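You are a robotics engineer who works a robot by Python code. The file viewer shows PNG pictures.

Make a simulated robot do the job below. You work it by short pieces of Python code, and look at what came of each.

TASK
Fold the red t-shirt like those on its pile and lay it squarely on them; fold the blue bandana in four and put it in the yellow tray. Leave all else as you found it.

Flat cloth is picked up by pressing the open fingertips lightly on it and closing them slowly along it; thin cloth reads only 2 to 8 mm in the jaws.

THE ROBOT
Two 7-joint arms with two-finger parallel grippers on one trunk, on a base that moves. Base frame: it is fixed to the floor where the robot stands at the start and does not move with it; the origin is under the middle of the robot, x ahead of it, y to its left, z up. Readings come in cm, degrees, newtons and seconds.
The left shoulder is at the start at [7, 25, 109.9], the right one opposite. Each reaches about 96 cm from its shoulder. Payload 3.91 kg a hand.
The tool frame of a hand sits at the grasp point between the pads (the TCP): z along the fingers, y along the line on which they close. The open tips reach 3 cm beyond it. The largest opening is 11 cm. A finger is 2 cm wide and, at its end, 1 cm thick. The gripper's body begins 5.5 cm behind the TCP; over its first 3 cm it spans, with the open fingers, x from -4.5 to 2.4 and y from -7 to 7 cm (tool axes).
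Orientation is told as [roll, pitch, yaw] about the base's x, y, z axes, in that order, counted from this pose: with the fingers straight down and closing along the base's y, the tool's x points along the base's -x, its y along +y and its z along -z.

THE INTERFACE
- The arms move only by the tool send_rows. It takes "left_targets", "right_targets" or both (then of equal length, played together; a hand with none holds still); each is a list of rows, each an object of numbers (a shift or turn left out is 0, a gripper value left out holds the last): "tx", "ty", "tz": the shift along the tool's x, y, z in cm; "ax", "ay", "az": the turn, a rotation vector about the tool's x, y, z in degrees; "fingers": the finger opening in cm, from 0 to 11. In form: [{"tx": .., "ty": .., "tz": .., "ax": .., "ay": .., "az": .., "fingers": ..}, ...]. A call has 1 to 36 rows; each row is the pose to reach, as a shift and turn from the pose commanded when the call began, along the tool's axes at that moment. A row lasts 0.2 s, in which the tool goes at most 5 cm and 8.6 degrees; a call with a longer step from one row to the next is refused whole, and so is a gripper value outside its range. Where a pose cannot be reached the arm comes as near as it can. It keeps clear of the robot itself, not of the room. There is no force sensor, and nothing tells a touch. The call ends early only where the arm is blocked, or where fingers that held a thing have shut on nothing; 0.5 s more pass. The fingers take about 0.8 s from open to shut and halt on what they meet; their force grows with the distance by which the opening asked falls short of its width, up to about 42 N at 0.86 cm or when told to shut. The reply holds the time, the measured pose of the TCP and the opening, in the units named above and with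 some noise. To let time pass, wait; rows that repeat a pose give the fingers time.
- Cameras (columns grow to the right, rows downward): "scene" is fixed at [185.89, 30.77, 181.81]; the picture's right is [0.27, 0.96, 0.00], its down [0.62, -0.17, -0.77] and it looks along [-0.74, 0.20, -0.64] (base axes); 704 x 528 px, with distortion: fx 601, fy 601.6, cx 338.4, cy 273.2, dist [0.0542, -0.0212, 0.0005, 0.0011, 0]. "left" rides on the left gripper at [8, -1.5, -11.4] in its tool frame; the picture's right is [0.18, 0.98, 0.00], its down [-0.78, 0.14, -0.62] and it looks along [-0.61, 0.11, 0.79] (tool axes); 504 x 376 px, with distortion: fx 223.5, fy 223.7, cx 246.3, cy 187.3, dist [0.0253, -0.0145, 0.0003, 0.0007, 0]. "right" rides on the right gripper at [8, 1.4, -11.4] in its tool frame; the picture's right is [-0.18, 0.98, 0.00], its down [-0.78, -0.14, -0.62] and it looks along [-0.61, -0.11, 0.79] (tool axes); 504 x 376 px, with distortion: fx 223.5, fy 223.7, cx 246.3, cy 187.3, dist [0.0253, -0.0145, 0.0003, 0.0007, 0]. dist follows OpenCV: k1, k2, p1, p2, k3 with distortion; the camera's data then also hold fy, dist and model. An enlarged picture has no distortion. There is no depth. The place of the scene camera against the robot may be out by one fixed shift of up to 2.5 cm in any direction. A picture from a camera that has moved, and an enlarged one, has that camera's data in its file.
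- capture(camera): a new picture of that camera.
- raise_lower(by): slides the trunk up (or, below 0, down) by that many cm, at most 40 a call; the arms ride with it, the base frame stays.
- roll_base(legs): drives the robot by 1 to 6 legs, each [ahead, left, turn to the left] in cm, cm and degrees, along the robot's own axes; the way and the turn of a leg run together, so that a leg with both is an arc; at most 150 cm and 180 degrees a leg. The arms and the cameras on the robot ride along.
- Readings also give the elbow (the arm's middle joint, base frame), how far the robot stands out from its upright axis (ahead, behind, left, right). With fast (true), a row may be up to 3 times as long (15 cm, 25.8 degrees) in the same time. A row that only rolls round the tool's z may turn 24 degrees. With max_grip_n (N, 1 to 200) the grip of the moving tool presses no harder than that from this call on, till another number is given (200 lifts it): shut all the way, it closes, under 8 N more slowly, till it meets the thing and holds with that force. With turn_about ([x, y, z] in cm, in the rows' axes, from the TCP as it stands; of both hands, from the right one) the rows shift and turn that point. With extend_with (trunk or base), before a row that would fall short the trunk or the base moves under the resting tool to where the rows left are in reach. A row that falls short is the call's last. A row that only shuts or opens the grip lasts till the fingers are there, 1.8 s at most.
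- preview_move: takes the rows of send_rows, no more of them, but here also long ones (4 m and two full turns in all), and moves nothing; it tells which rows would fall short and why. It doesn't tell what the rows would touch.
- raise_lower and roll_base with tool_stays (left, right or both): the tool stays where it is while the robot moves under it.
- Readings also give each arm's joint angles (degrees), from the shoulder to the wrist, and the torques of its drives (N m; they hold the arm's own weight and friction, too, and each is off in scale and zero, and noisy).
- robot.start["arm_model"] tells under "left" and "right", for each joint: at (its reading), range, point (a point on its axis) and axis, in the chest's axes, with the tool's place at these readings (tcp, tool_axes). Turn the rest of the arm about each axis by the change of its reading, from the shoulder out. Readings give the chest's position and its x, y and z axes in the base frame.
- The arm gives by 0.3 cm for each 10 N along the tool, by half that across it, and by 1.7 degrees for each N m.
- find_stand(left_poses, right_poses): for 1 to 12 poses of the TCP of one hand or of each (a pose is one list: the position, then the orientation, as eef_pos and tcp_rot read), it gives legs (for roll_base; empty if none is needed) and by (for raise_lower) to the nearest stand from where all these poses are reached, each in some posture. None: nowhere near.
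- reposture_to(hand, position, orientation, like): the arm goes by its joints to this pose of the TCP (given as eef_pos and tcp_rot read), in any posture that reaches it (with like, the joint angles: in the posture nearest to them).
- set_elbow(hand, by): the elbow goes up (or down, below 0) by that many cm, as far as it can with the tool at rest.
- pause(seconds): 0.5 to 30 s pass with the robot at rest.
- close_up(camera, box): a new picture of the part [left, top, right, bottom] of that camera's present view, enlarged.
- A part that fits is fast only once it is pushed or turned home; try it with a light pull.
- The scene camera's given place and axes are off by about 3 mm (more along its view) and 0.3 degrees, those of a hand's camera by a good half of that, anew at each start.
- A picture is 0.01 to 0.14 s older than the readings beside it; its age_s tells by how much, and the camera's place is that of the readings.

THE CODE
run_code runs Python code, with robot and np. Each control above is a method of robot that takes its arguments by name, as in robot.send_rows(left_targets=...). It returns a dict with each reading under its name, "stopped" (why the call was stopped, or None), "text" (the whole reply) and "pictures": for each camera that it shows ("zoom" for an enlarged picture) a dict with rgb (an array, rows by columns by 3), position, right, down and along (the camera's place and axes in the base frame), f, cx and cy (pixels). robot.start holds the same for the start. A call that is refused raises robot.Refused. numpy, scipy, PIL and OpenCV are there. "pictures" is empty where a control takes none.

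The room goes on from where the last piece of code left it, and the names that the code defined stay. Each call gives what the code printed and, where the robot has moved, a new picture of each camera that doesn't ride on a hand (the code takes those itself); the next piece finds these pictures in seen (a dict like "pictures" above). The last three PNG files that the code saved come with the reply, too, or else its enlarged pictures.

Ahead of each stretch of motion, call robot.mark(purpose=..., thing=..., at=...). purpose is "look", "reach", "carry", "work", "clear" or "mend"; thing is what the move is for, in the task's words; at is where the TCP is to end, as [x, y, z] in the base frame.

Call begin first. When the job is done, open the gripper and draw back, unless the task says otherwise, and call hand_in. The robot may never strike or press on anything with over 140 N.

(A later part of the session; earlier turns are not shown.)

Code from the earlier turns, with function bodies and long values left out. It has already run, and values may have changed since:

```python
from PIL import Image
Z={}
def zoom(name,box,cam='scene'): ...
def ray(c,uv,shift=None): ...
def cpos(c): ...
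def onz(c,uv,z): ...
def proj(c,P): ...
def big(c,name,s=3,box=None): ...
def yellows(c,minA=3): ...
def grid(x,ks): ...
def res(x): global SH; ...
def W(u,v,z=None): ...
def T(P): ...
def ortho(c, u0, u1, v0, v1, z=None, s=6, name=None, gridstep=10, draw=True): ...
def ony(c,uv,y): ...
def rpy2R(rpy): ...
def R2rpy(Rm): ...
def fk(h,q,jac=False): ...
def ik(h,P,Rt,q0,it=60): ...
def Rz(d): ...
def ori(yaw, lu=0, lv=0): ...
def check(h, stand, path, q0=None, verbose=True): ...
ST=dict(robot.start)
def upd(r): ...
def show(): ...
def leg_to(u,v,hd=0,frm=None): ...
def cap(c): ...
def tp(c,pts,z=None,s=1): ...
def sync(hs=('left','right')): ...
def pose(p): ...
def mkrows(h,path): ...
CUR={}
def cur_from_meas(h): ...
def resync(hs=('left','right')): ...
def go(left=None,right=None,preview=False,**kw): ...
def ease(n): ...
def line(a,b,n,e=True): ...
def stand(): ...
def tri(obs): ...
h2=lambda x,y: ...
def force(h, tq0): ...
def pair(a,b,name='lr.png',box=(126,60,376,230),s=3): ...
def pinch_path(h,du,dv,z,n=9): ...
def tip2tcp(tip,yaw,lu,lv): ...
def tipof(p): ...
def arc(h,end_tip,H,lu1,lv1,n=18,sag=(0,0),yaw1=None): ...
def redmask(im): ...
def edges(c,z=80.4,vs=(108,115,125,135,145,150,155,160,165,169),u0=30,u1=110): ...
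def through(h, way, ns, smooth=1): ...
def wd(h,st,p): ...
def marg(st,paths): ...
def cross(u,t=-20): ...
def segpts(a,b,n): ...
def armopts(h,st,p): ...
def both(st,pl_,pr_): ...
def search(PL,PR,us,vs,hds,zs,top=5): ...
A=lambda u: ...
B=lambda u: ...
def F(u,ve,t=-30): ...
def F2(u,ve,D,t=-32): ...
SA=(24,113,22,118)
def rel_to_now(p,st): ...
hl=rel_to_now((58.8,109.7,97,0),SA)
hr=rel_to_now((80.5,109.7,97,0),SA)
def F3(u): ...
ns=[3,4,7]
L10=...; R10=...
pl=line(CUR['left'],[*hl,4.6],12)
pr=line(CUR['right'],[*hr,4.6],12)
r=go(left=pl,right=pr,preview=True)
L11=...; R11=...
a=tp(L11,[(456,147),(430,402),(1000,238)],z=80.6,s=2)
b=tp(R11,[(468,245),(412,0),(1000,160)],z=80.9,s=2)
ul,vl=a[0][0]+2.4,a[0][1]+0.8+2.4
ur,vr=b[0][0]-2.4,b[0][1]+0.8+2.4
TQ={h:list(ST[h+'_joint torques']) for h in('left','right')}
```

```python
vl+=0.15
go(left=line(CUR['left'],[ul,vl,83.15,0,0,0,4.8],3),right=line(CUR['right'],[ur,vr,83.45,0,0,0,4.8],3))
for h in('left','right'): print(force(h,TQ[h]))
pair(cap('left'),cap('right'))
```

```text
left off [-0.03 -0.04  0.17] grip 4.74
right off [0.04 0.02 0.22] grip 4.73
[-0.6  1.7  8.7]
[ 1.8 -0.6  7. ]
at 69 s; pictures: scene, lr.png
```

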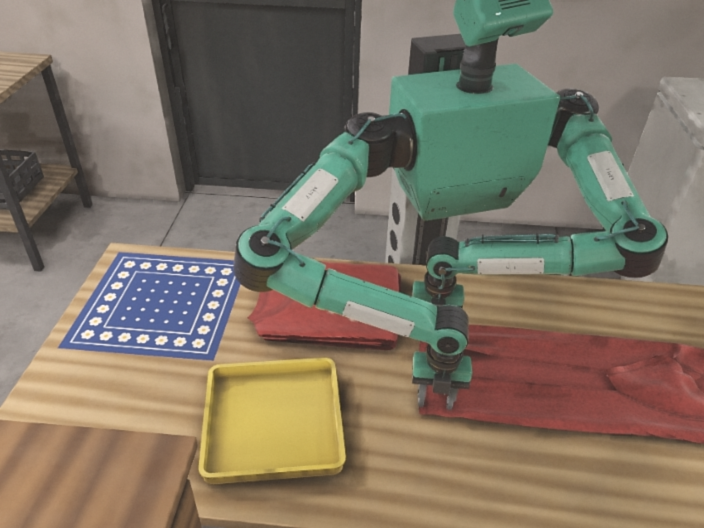

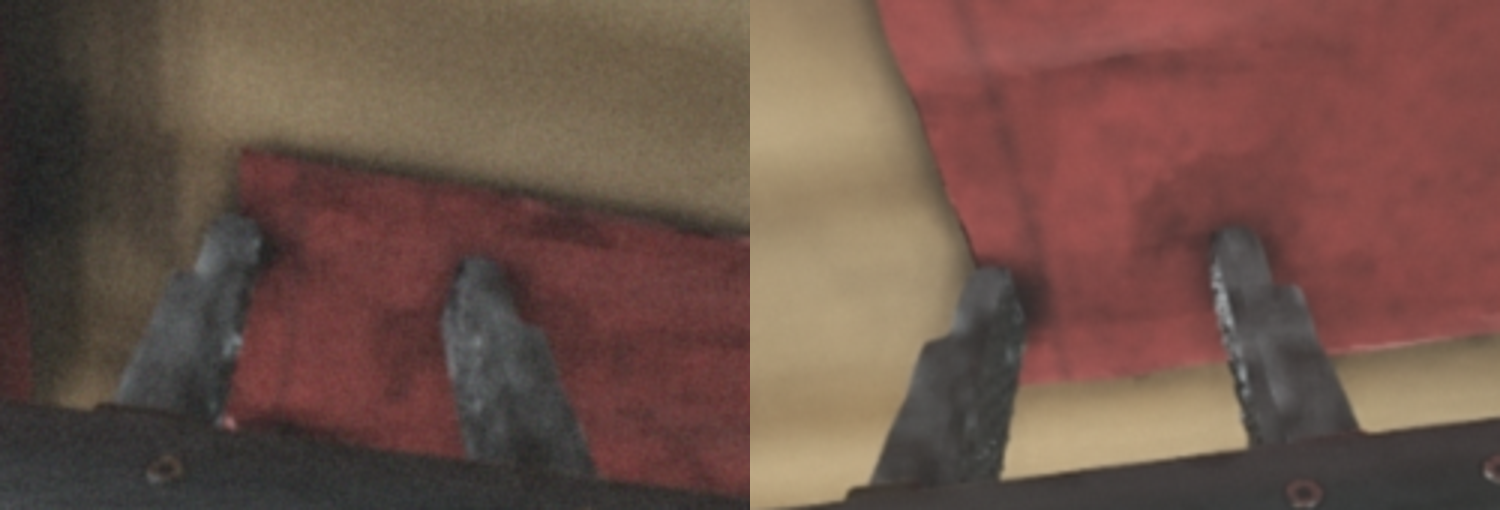

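```python
go(left=pinch_path('left',0,2.0,83.15,9),right=pinch_path('right',0,2.0,83.45,9))
show()
zoom('a',[390,340,510,430]);pair(cap('left'),cap('right'))
```

```text
left off [-0.06 -0.16  0.29] grip 0.82
right off [ 0.05 -0.1   0.2 ] grip 0.83
left uvz [ 58.84 112.09  83.44] rpy [-0.3  0.1  0.1] grip 0.82 q [79.0, -3.8, -106.0, 108.7, 74.4, -79.2, 93.9]
right uvz [ 80.55 112.3   83.65] rpy [-0.1 -0.2 -0.1] grip 0.83 q [78.8, 46.6, -99.4, 109.4, -103.8, 76.3, -92.9]
base [ 23.9 112.4] 21.8 chest z 118.02 t 71.3
at 71 s; pictures: scene, a.png, lr.png
```

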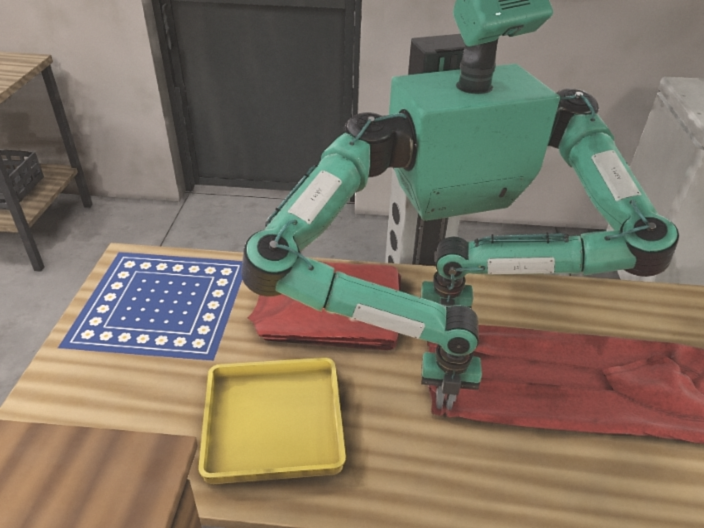

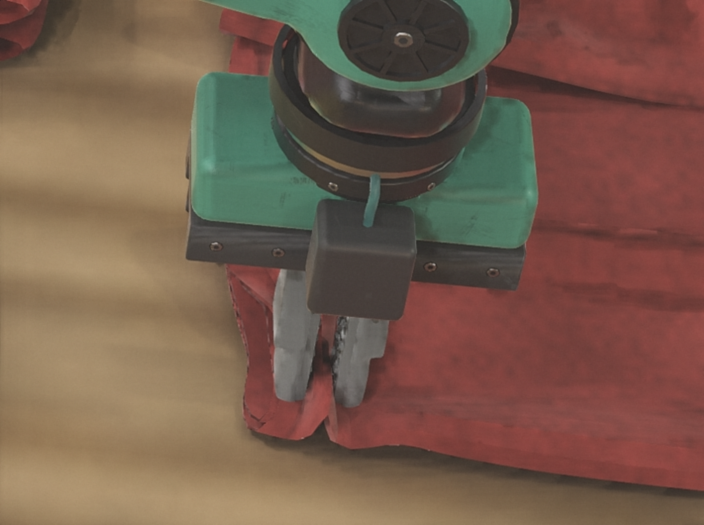

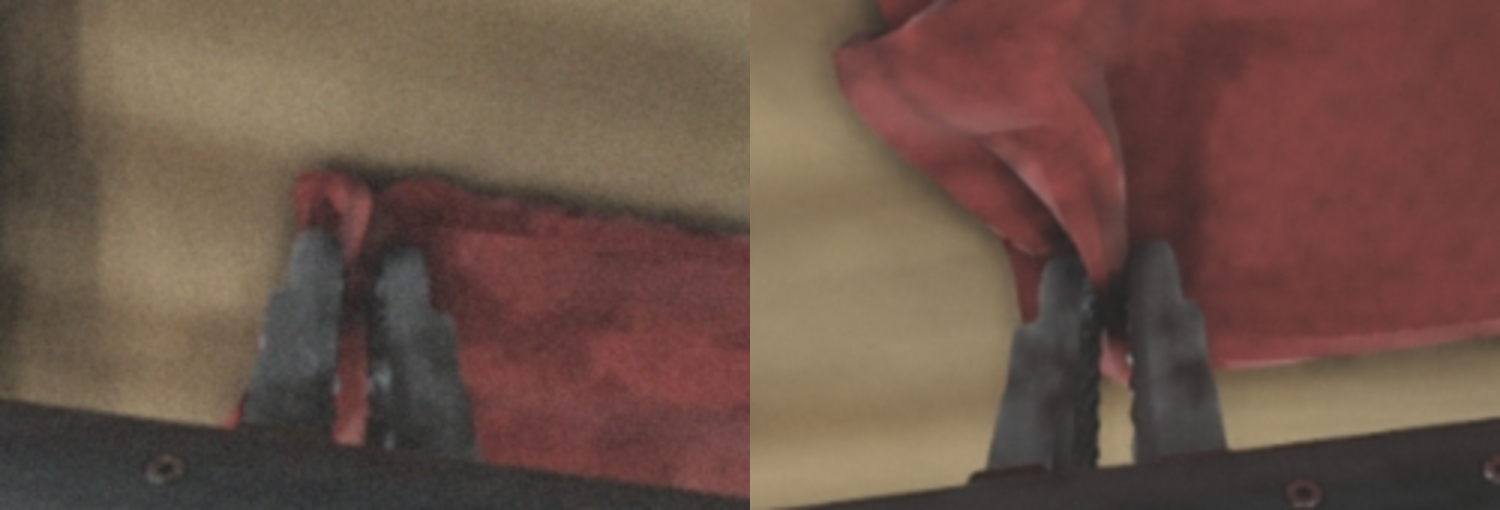

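```python
pl=line(CUR['left'],[ul,109.5,113.4,0,0,-5,0],16); pr=line(CUR['right'],[ur,109.5,113.6,0,0,-5,0],16)
r=go(left=pl,right=pr,preview=True)
if 'every row' in r['text']:
    robot.mark(purpose='work',thing='red t-shirt',at=W(ul,159,85).tolist())
    go(left=pl,right=pr); show()
    z=zoom('a',[400,200,704,470]); ortho(z,45,95,100,175,z=80.4,s=12,gridstep=5,name='o.png')
    L12=cap('left');R12=cap('right');pair(L12,R12,box=(0,0,504,260),s=2)
```

```text
every row is in reach
left off [-0.01 -0.01 -0.03] grip 0.8
right off [-0.07  0.11 -0.01] grip 0.82
left uvz [ 58.89 109.49 113.37] rpy [-4.8  0.1  0.1] grip 0.8 q [99.6, -5.7, -74.3, 108.3, 103.4, -96.0, 94.9]
right uvz [ 80.43 109.61 113.59] rpy [-4.9  0.  -0. ] grip 0.82 q [106.9, 48.7, -88.2, 110.9, -74.9, 104.4, -94.7]
base [ 23.9 112.4] 21.8 chest z 117.94 t 75.6
at 76 s; pictures: scene, a.png, o.png
```

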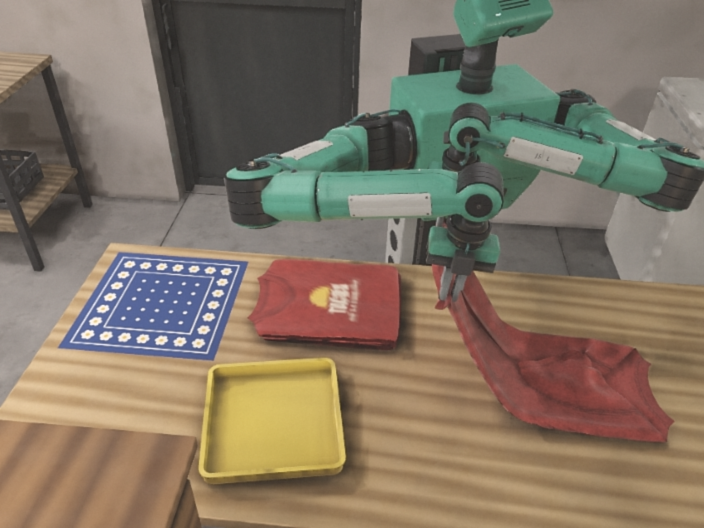

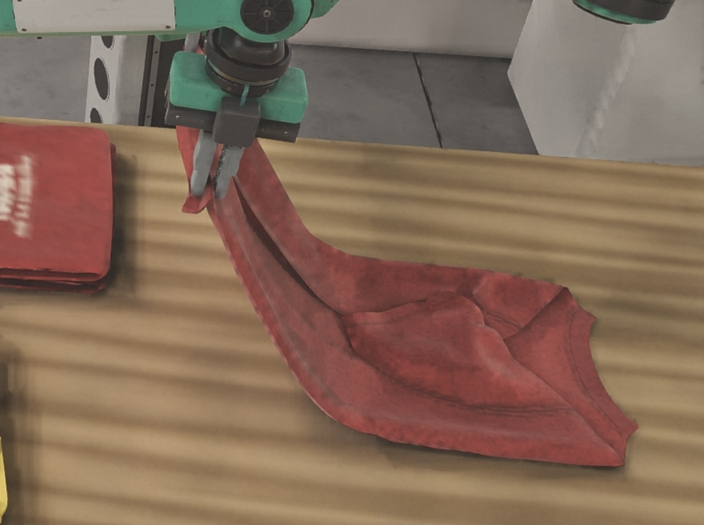

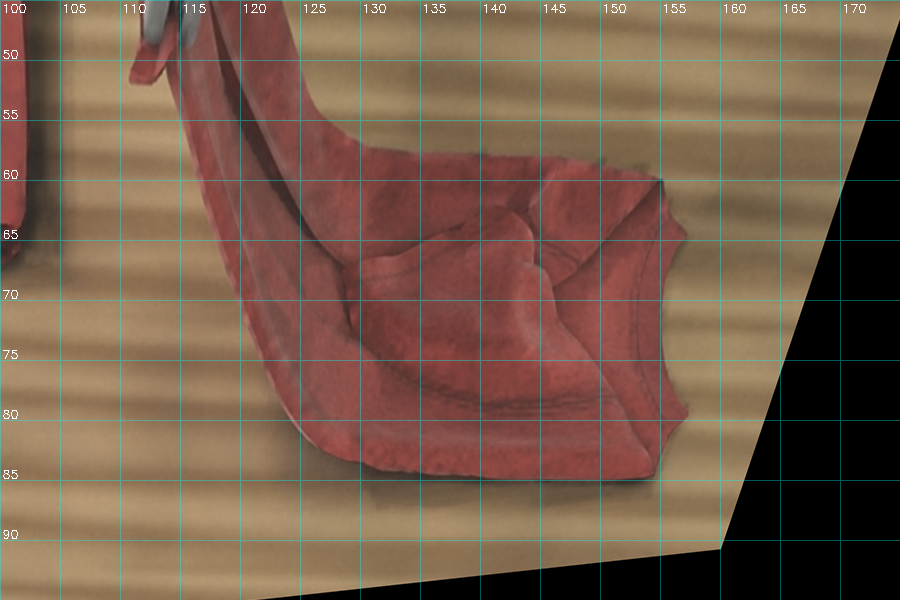

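```python
s=stand()
upd(robot.roll_base(legs=[leg_to(s[0],s[1]+12,s[2])]))
resync();show()
z=zoom('a',[400,200,704,470]); ortho(z,45,95,100,175,z=80.4,s=12,gridstep=5,name='o.png')
ns=[3,14]
pl=through('left',[[ul+0.1,125,105.8,0,0,-10,0],[ul+0.8,151.3,82.6,0,0,-33,0]],ns,2)
pr=through('right',[[ur+0.1,125,106,0,0,-10,0],[ur+0.8,151.3,82.8,0,0,-33,0]],ns,2)
r=go(left=pl,right=pr,preview=True)
```

```text
left uvz [ 58.92 121.38 113.38] rpy [-4.8  0.1  0.1] grip 0.8 q [99.6, -5.7, -74.3, 108.3, 103.4, -96.0, 94.9]
right uvz [ 80.48 121.49 113.58] rpy [-4.9  0.  -0. ] grip 0.82 q [106.9, 48.8, -88.2, 110.9, -74.9, 104.4, -94.7]
base [ 24.1 124.3] 21.9 chest z 117.94 t 77.7
every row is in reach
at 79 s; pictures: scene, a.png, o.png
```

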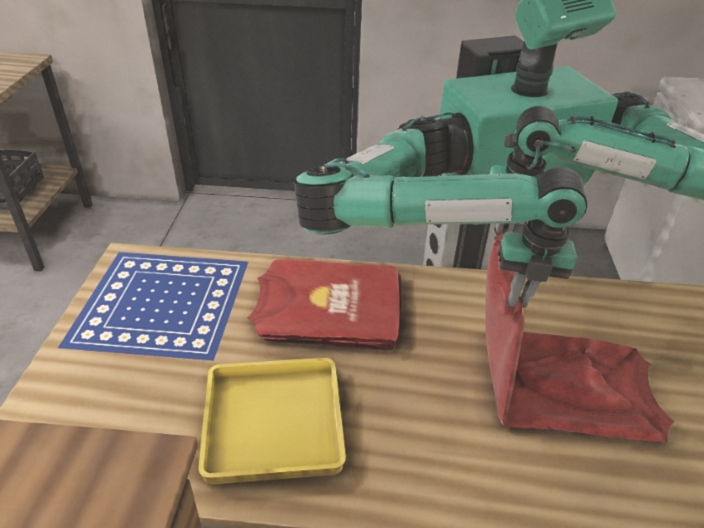

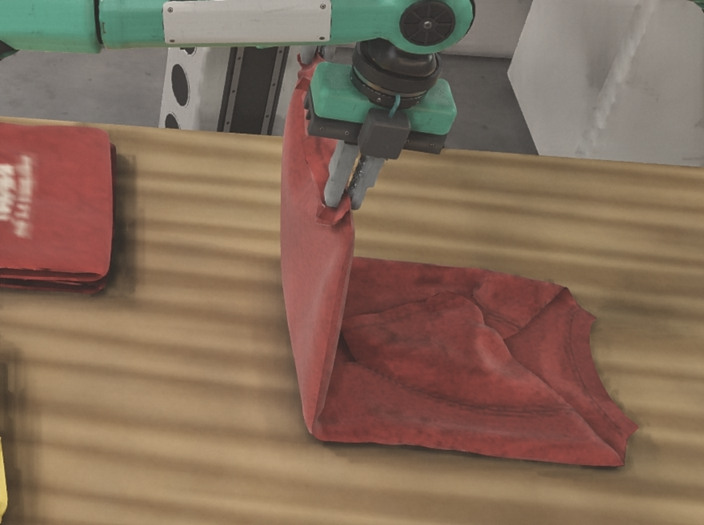

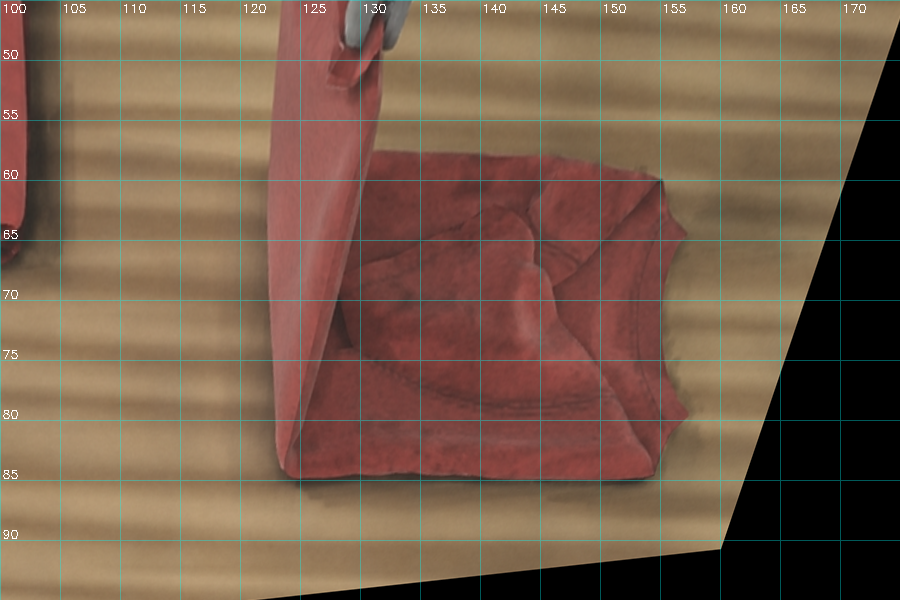

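```python
ns=[3,15]
pl=through('left',[[ul+0.1,121.3,104.8,0,0,-8,0],[ul+0.8,151.0,82.6,0,0,-33,0]],ns,1)
pr=through('right',[[ur+0.1,121.3,105,0,0,-8,0],[ur+0.8,151.0,82.8,0,0,-33,0]],ns,1)
r=go(left=pl,right=pr,preview=True)
if 'every row' in r['text']:
    go(left=pl,right=pr); show()
    z=zoom('a',[440,280,704,478]); ortho(z,45,95,100,175,z=81,s=12,gridstep=5,name='o.png')
    L12=cap('left');R12=cap('right');pair(L12,R12,box=(0,0,504,260),s=2)
```

```text
every row is in reach
left off [-0.12  0.21 -0.05] grip 0.77
right off [-0.07  0.24 -0.06] grip 0.78
left uvz [ 59.58 152.84  85.07] rpy [-33.2  -0.2   0.1] grip 0.77 q [61.3, 52.0, -82.7, 117.6, 93.3, -62.6, 36.2]
right uvz [ 81.23 152.88  85.26] rpy [-33.2   0.2  -0.1] grip 0.78 q [82.7, -15.0, -111.3, 39.2, -87.2, 104.4, -104.1]
base [ 24.1 124.3] 21.8 chest z 117.92 t 83.1
at 83 s; pictures: scene, a.png, o.png
```

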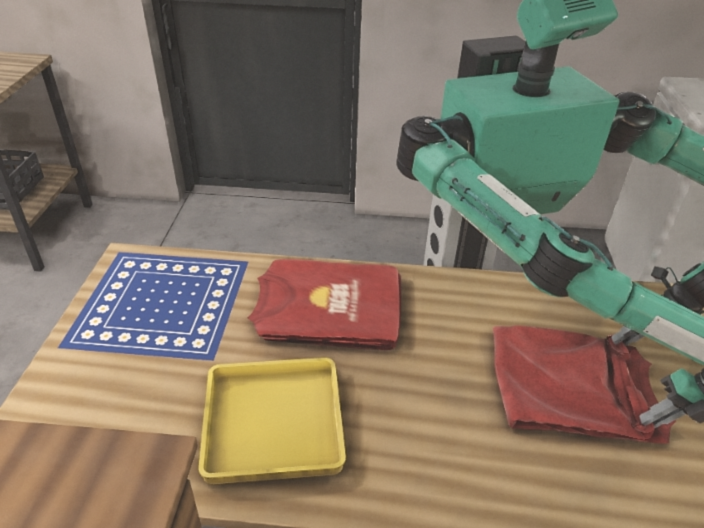

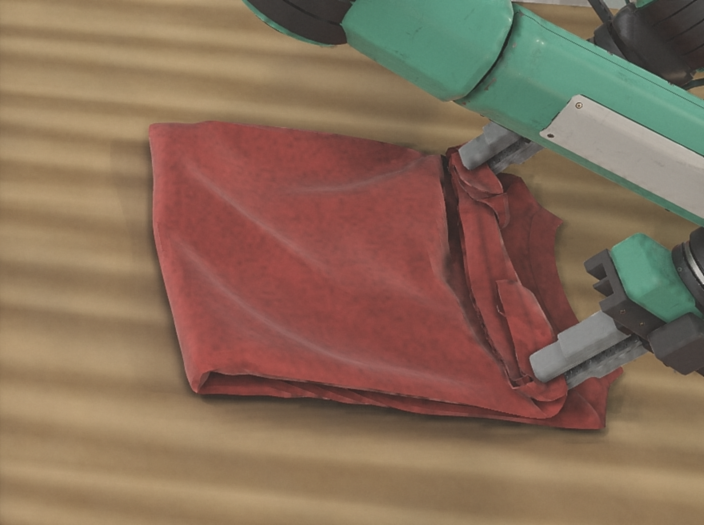

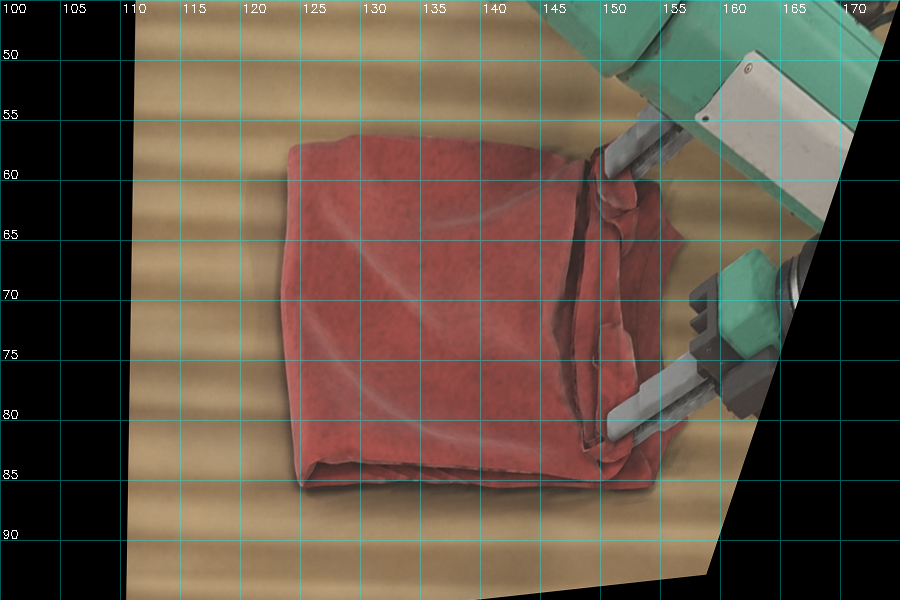

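```python
ns=[3,5,4,10]
pl=through('left',[[ul+0.8,152.6,82.9,0,0,-27,3.4],[ul+0.8,158.3,82.6,0,0,-10,3.6],[ul+0.8,157,90,0,0,-4,4.4],[ul+0.5,126,93,0,0,0,5]],ns)
pr=through('right',[[ur+0.8,152.6,83.2,0,0,-27,3.4],[ur+0.8,158.3,82.9,0,0,-10,3.6],[ur+0.8,157,90,0,0,-4,4.4],[ur+0.5,126,93,0,0,0,5]],ns)
r=go(left=pl,right=pr,preview=True)
if 'every row' in r['text']:
    robot.mark(purpose='clear',thing='red t-shirt',at=W(*pl[-1][:3]).tolist())
    go(left=pl,right=pr); show()
    z=zoom('a',[440,280,704,478])
    L13=cap('left');R13=cap('right');big(L13,'l.png',2);big(R13,'r.png',2)
```

```text
every row is in reach
left off [ 0.02  0.04 -0.02] grip 4.85
right off [ 0.14 -0.07 -0.02] grip 4.98
left uvz [ 59.42 126.04  95.98] rpy [ 0.1 -0.1 -0. ] grip 4.85 q [80.6, -0.4, -87.7, 114.7, 82.1, -96.2, 92.7]
right uvz [ 81.14 125.93  95.98] rpy [ 0.  -0.2 -0.1] grip 4.98 q [95.9, 45.7, -101.6, 111.9, -89.3, 81.6, -92.4]
base [ 24.1 124.3] 21.9 chest z 117.91 t 88.8
at 89 s; pictures: scene, a.png, l.png, r.png
```

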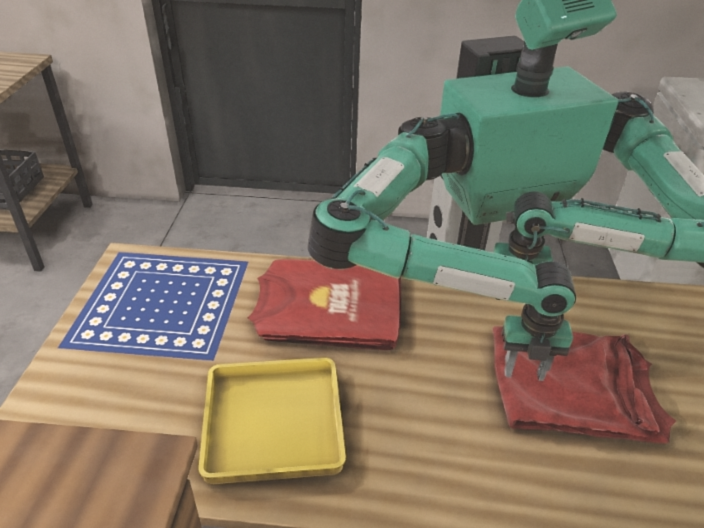

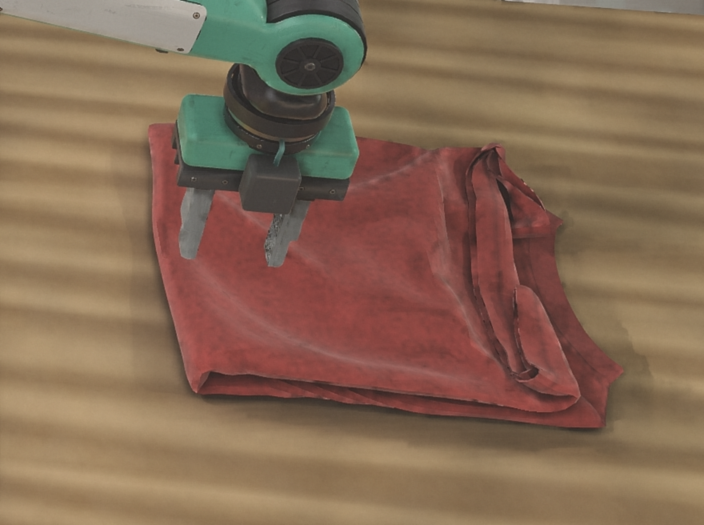

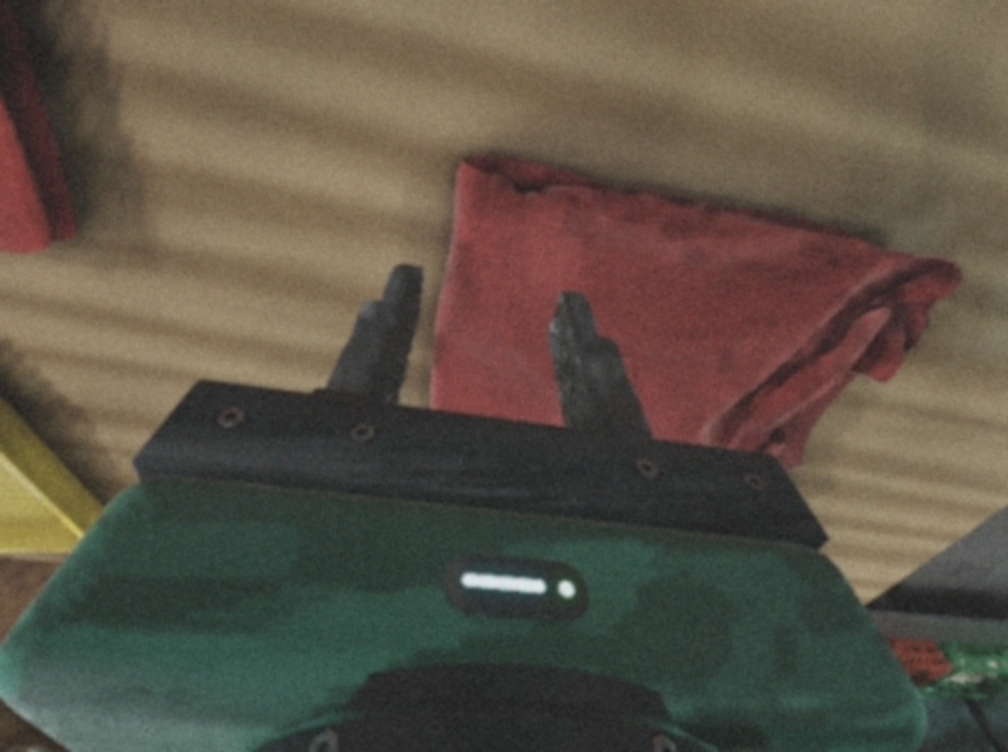

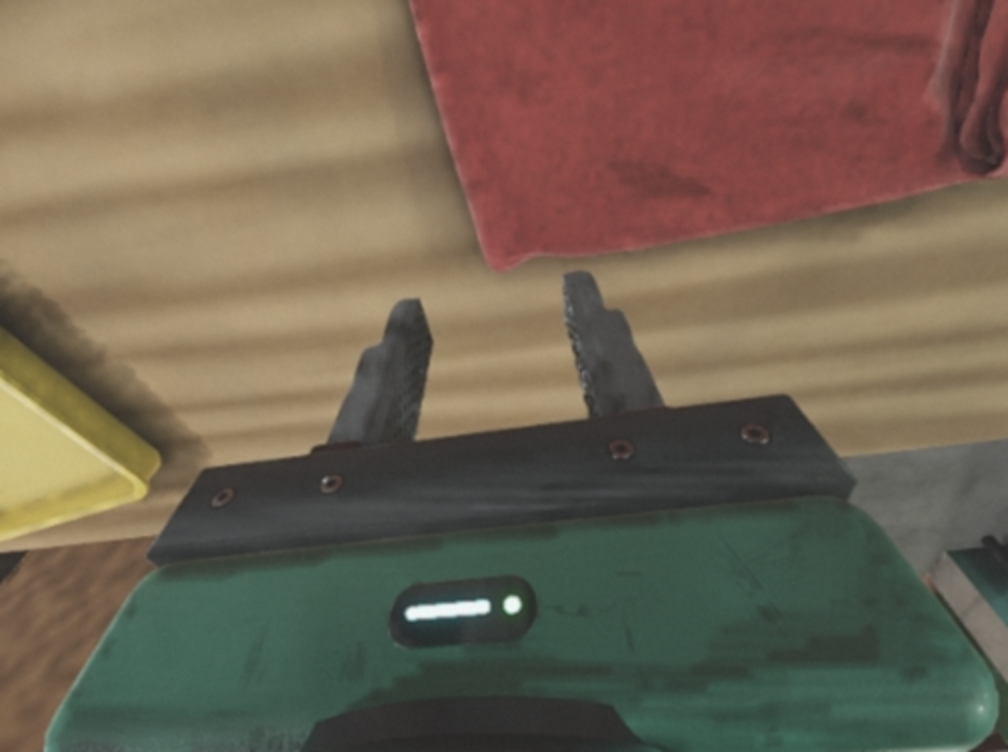

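```python
zoom('a',[590,320,700,402]);zoom('b2',[600,370,700,445])
z=robot.close_up(camera='left',box=[330,100,504,240])['pictures']['zoom'];Image.fromarray(z['rgb']).save('c.png')
```

```text
at 89 s; pictures: a.png, b2.png, c.png
```

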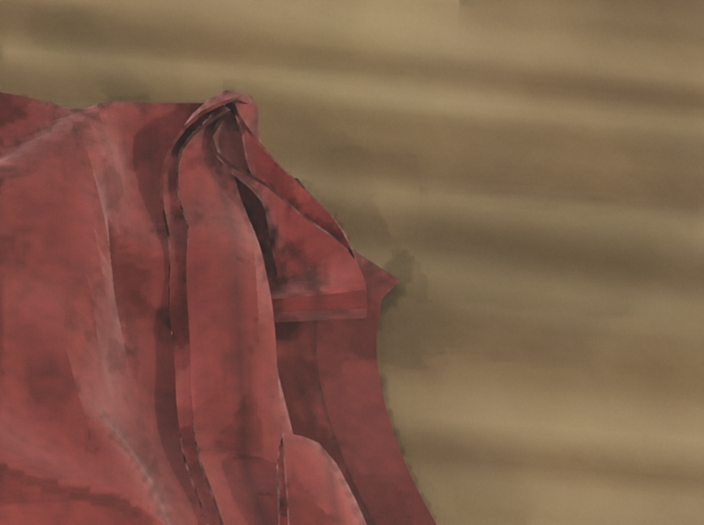

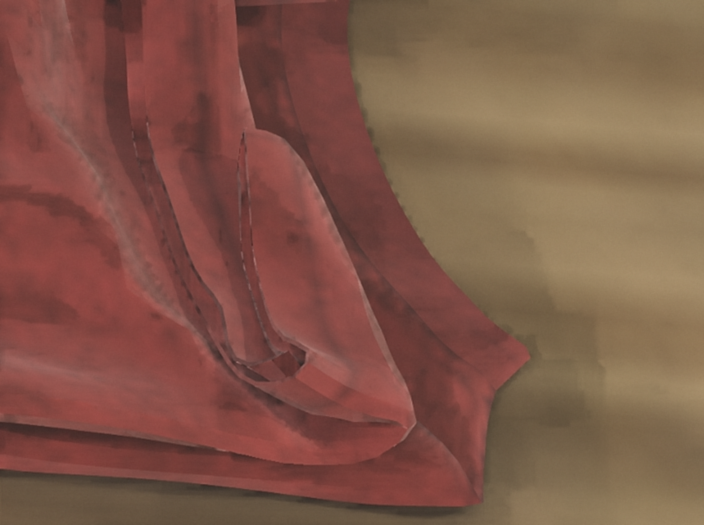

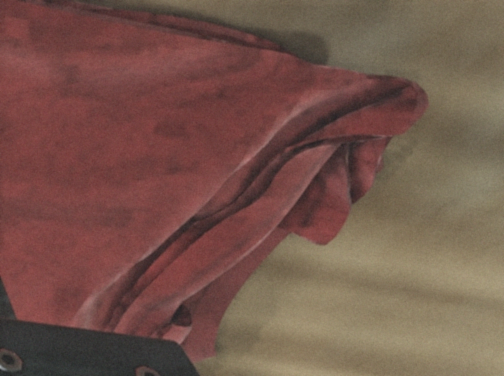

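```python
for z in(81,81.5,82):
    print(z,'L',tp(L13,[(460,165),(452,235),(432,400),(520,190),(700,205),(490,155)],z=z,s=2),'R',tp(R13,[(497,270),(470,195),(410,0),(540,256),(700,235)],z=z,s=2))
print(tri([(R13,h2(497,270)),(Z['a'] if False else cap('scene'),(513,428))]))
a=ortho(L13,50,90,112,165,z=81.5,s=14,gridstep=5);b=ortho(R13,50,90,112,165,z=81.5,s=14,gridstep=5)
Image.fromarray(np.hstack([a,b])).save('o.png')
zoom('a',[490,395,560,448]);
```

```text
81 L [[57.8, 123.9], [61.8, 123.9], [75.1, 124.0], [58.5, 127.4], [57.5, 137.7], [57.1, 125.4]] R [[85.3, 125.5], [80.5, 124.8], [71.8, 123.9], [84.8, 128.3], [85.3, 137.8]]
81.5 L [[57.7, 123.9], [61.6, 123.9], [74.6, 124.0], [58.4, 127.3], [57.4, 137.4], [57.0, 125.4]] R [[85.1, 125.5], [80.4, 124.8], [71.9, 124.0], [84.6, 128.3], [85.0, 137.6]]
82 L [[57.6, 123.9], [61.4, 123.9], [74.2, 124.0], [58.3, 127.2], [57.3, 137.2], [56.8, 125.3]] R [[84.8, 125.6], [80.2, 124.9], [71.9, 124.0], [84.4, 128.2], [84.8, 137.4]]
(array([ 85.35, 125.49,  80.84]), [0.01, 0.01])
at 89 s; pictures: o.png, a.png
```

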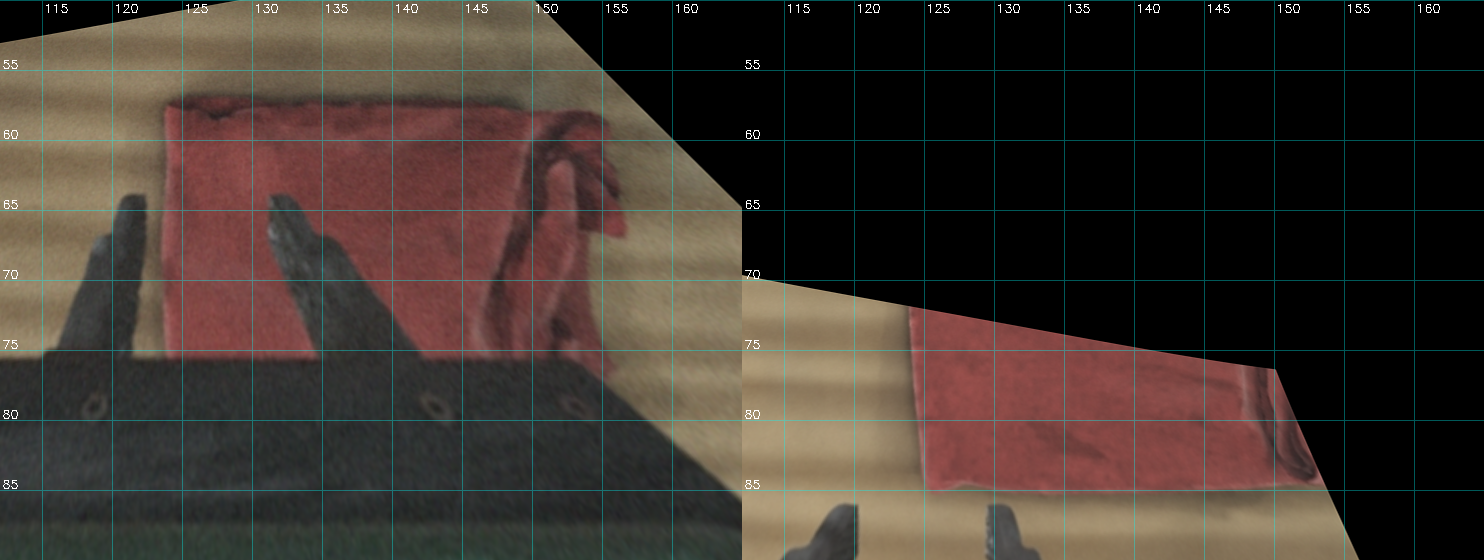

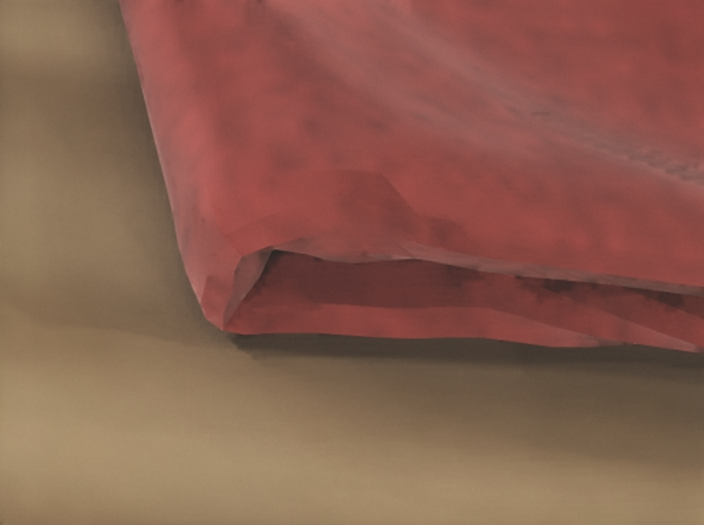

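```python
def tippose(u,v,z,yaw,lu,lv,g): return np.r_[tip2tcp([u,v,z],yaw,lu,lv),yaw,lu,lv,g]
ul,ur=60.0,82.2
robot.mark(purpose='reach',thing='red t-shirt',at=W(ul,127.5,84).tolist())
go(left=line(CUR['left'],tippose(ul,125.9,82.0,0,0,-5,4.2),6),right=line(CUR['right'],tippose(ur,127.8,82.3,0,0,-5,5.0),6))
TQ={h:list(ST[h+'_joint torques']) for h in('left','right')}
go(left=line(CUR['left'],tippose(ul,125.9,81.0,0,0,-5,4.2),2),right=line(CUR['right'],tippose(ur,127.8,81.35,0,0,-5,5.0),2))
for h in('left','right'): print(force(h,TQ[h]))
zoom('a',[480,380,570,448]);pair(cap('left'),cap('right'))
```

```text
left off [0.02 0.08 0.  ] grip 4.23
right off [ 0.12 -0.02 -0.03] grip 4.98
left off [0.04 0.04 0.1 ] grip 4.23
right off [0.03 0.07 0.12] grip 4.96
[-0.3 -0.2  1.7]
[0.7 3.1 0.9]
at 93 s; pictures: scene, a.png, lr.png
```

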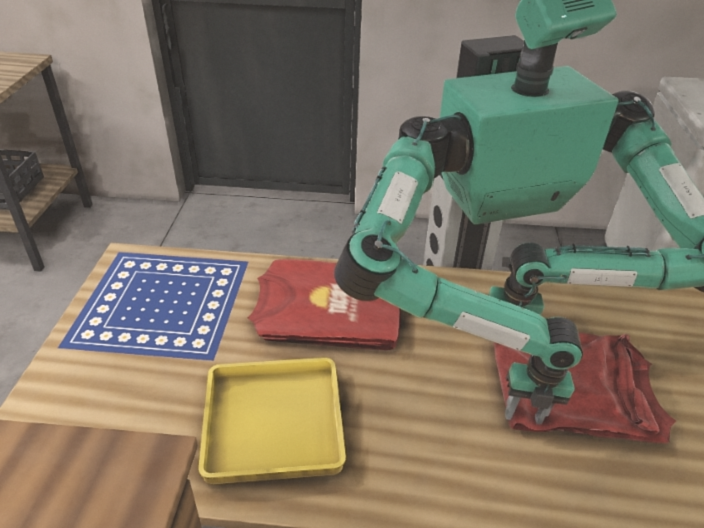

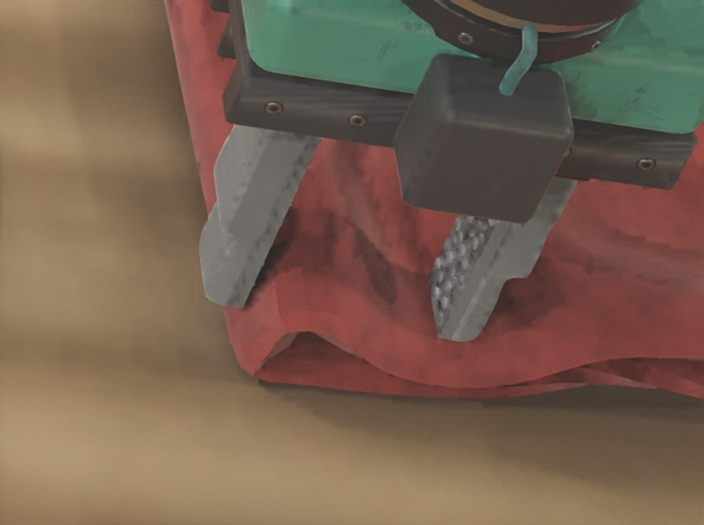

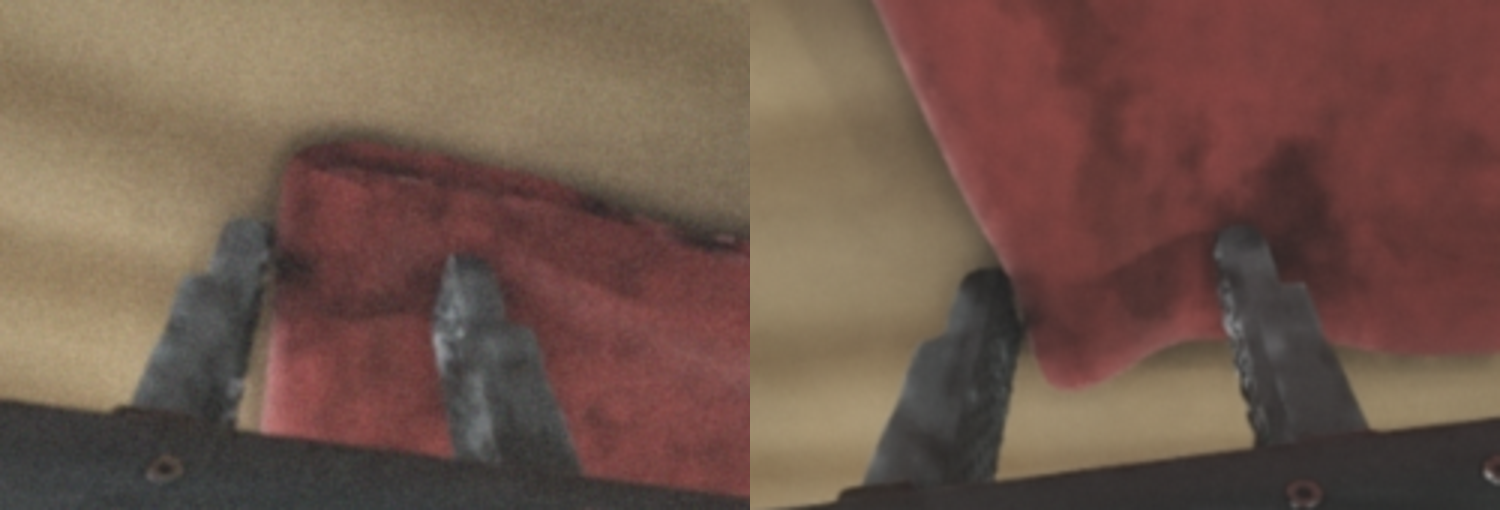

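```python
n=10
pl=line(tippose(ul,125.9,80.95,0,0,-5,4.2),tippose(ul,127.9,80.95,0,0,-9,0),n,e=False); pl+=[pl[-1]]
pr=line(tippose(ur,127.8,81.3,0,0,-5,5.0),tippose(ur,130.2,81.3,0,0,-9,0),n,e=False); pr+=[pr[-1]]
go(left=pl,right=pr)
for h in('left','right'): print(force(h,TQ[h]))
zoom('a',[480,380,570,448]);pair(cap('left'),cap('right'))
```

```text
left off [0.   0.04 0.03] grip 0.66
right off [-0.    0.04  0.13] grip 0.8
[ 0.7 -1.8  1.6]
[-1.  -2.3  2.4]
at 95 s; pictures: scene, a.png, lr.png
```

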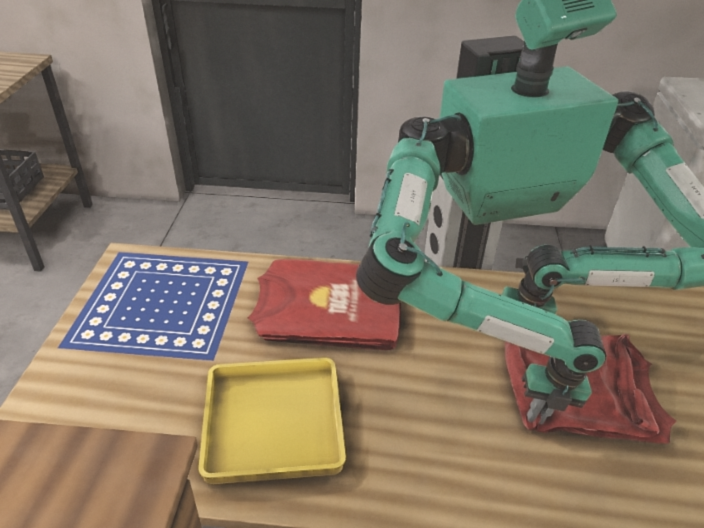

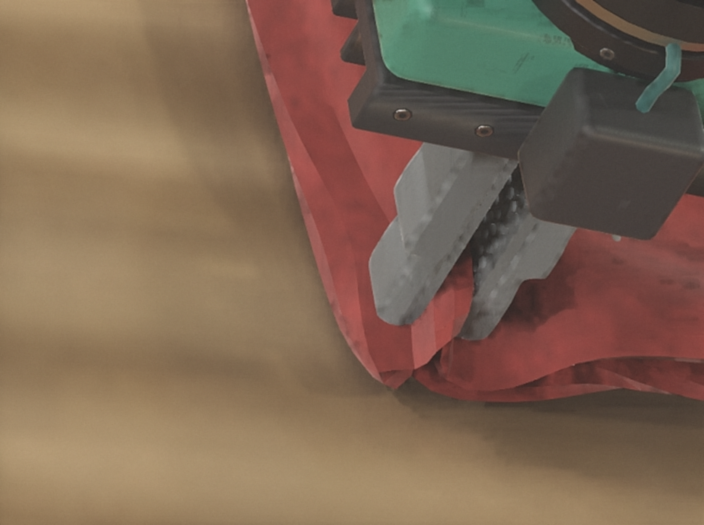

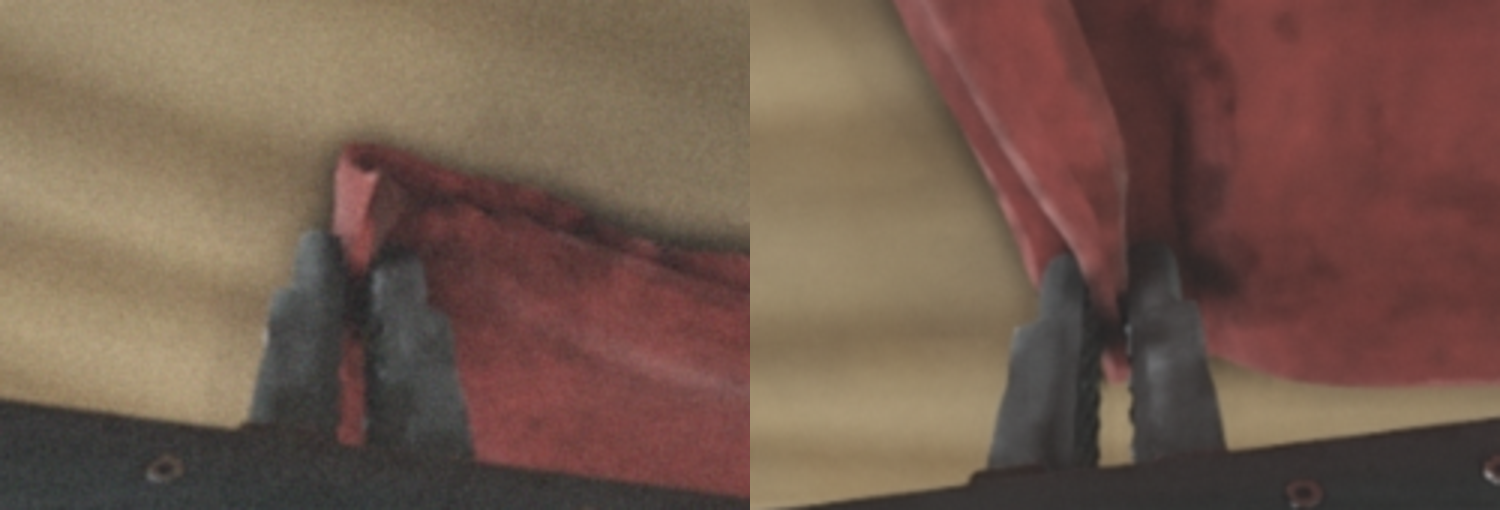

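```python
ns=[6,12,6]
pl=through('left',[[ul,129.5,89,0,0,-5,0],[ul,127,112,0,0,0,0],[ul,125,122,0,0,0,0]],ns,2)
pr=through('right',[[ur,130.3,89.3,0,0,-5,0],[ur,127,112.3,0,0,0,0],[ur,125,122.3,0,0,0,0]],ns,2)
r=go(left=pl,right=pr,preview=True)
if 'every row' in r['text']:
    robot.mark(purpose='carry',thing='red t-shirt',at=W(53,101,87).tolist())
    go(left=pl,right=pr); show()
    zoom('a',[400,170,660,420])
    L14=cap('left');R14=cap('right');big(L14,'l.png',2);big(R14,'r.png',2)
```

```text
every row is in reach
left off [-0.03  0.01  0.03] grip 0.65
right off [ 0.   -0.01 -0.01] grip 0.78
left uvz [ 59.97 125.01 125.03] rpy [ 0.1 -0.1 -0.1] grip 0.65 q [117.9, -0.7, -73.6, 99.5, 120.3, -99.5, 85.0]
right uvz [ 82.2  124.99 125.29] rpy [-0.   0.3 -0.2] grip 0.78 q [121.1, 41.8, -92.2, 97.0, -64.1, 105.2, -99.8]
base [ 24.1 124.3] 21.9 chest z 117.88 t 100.5
at 102 s; pictures: scene, a.png, l.png, r.png
```

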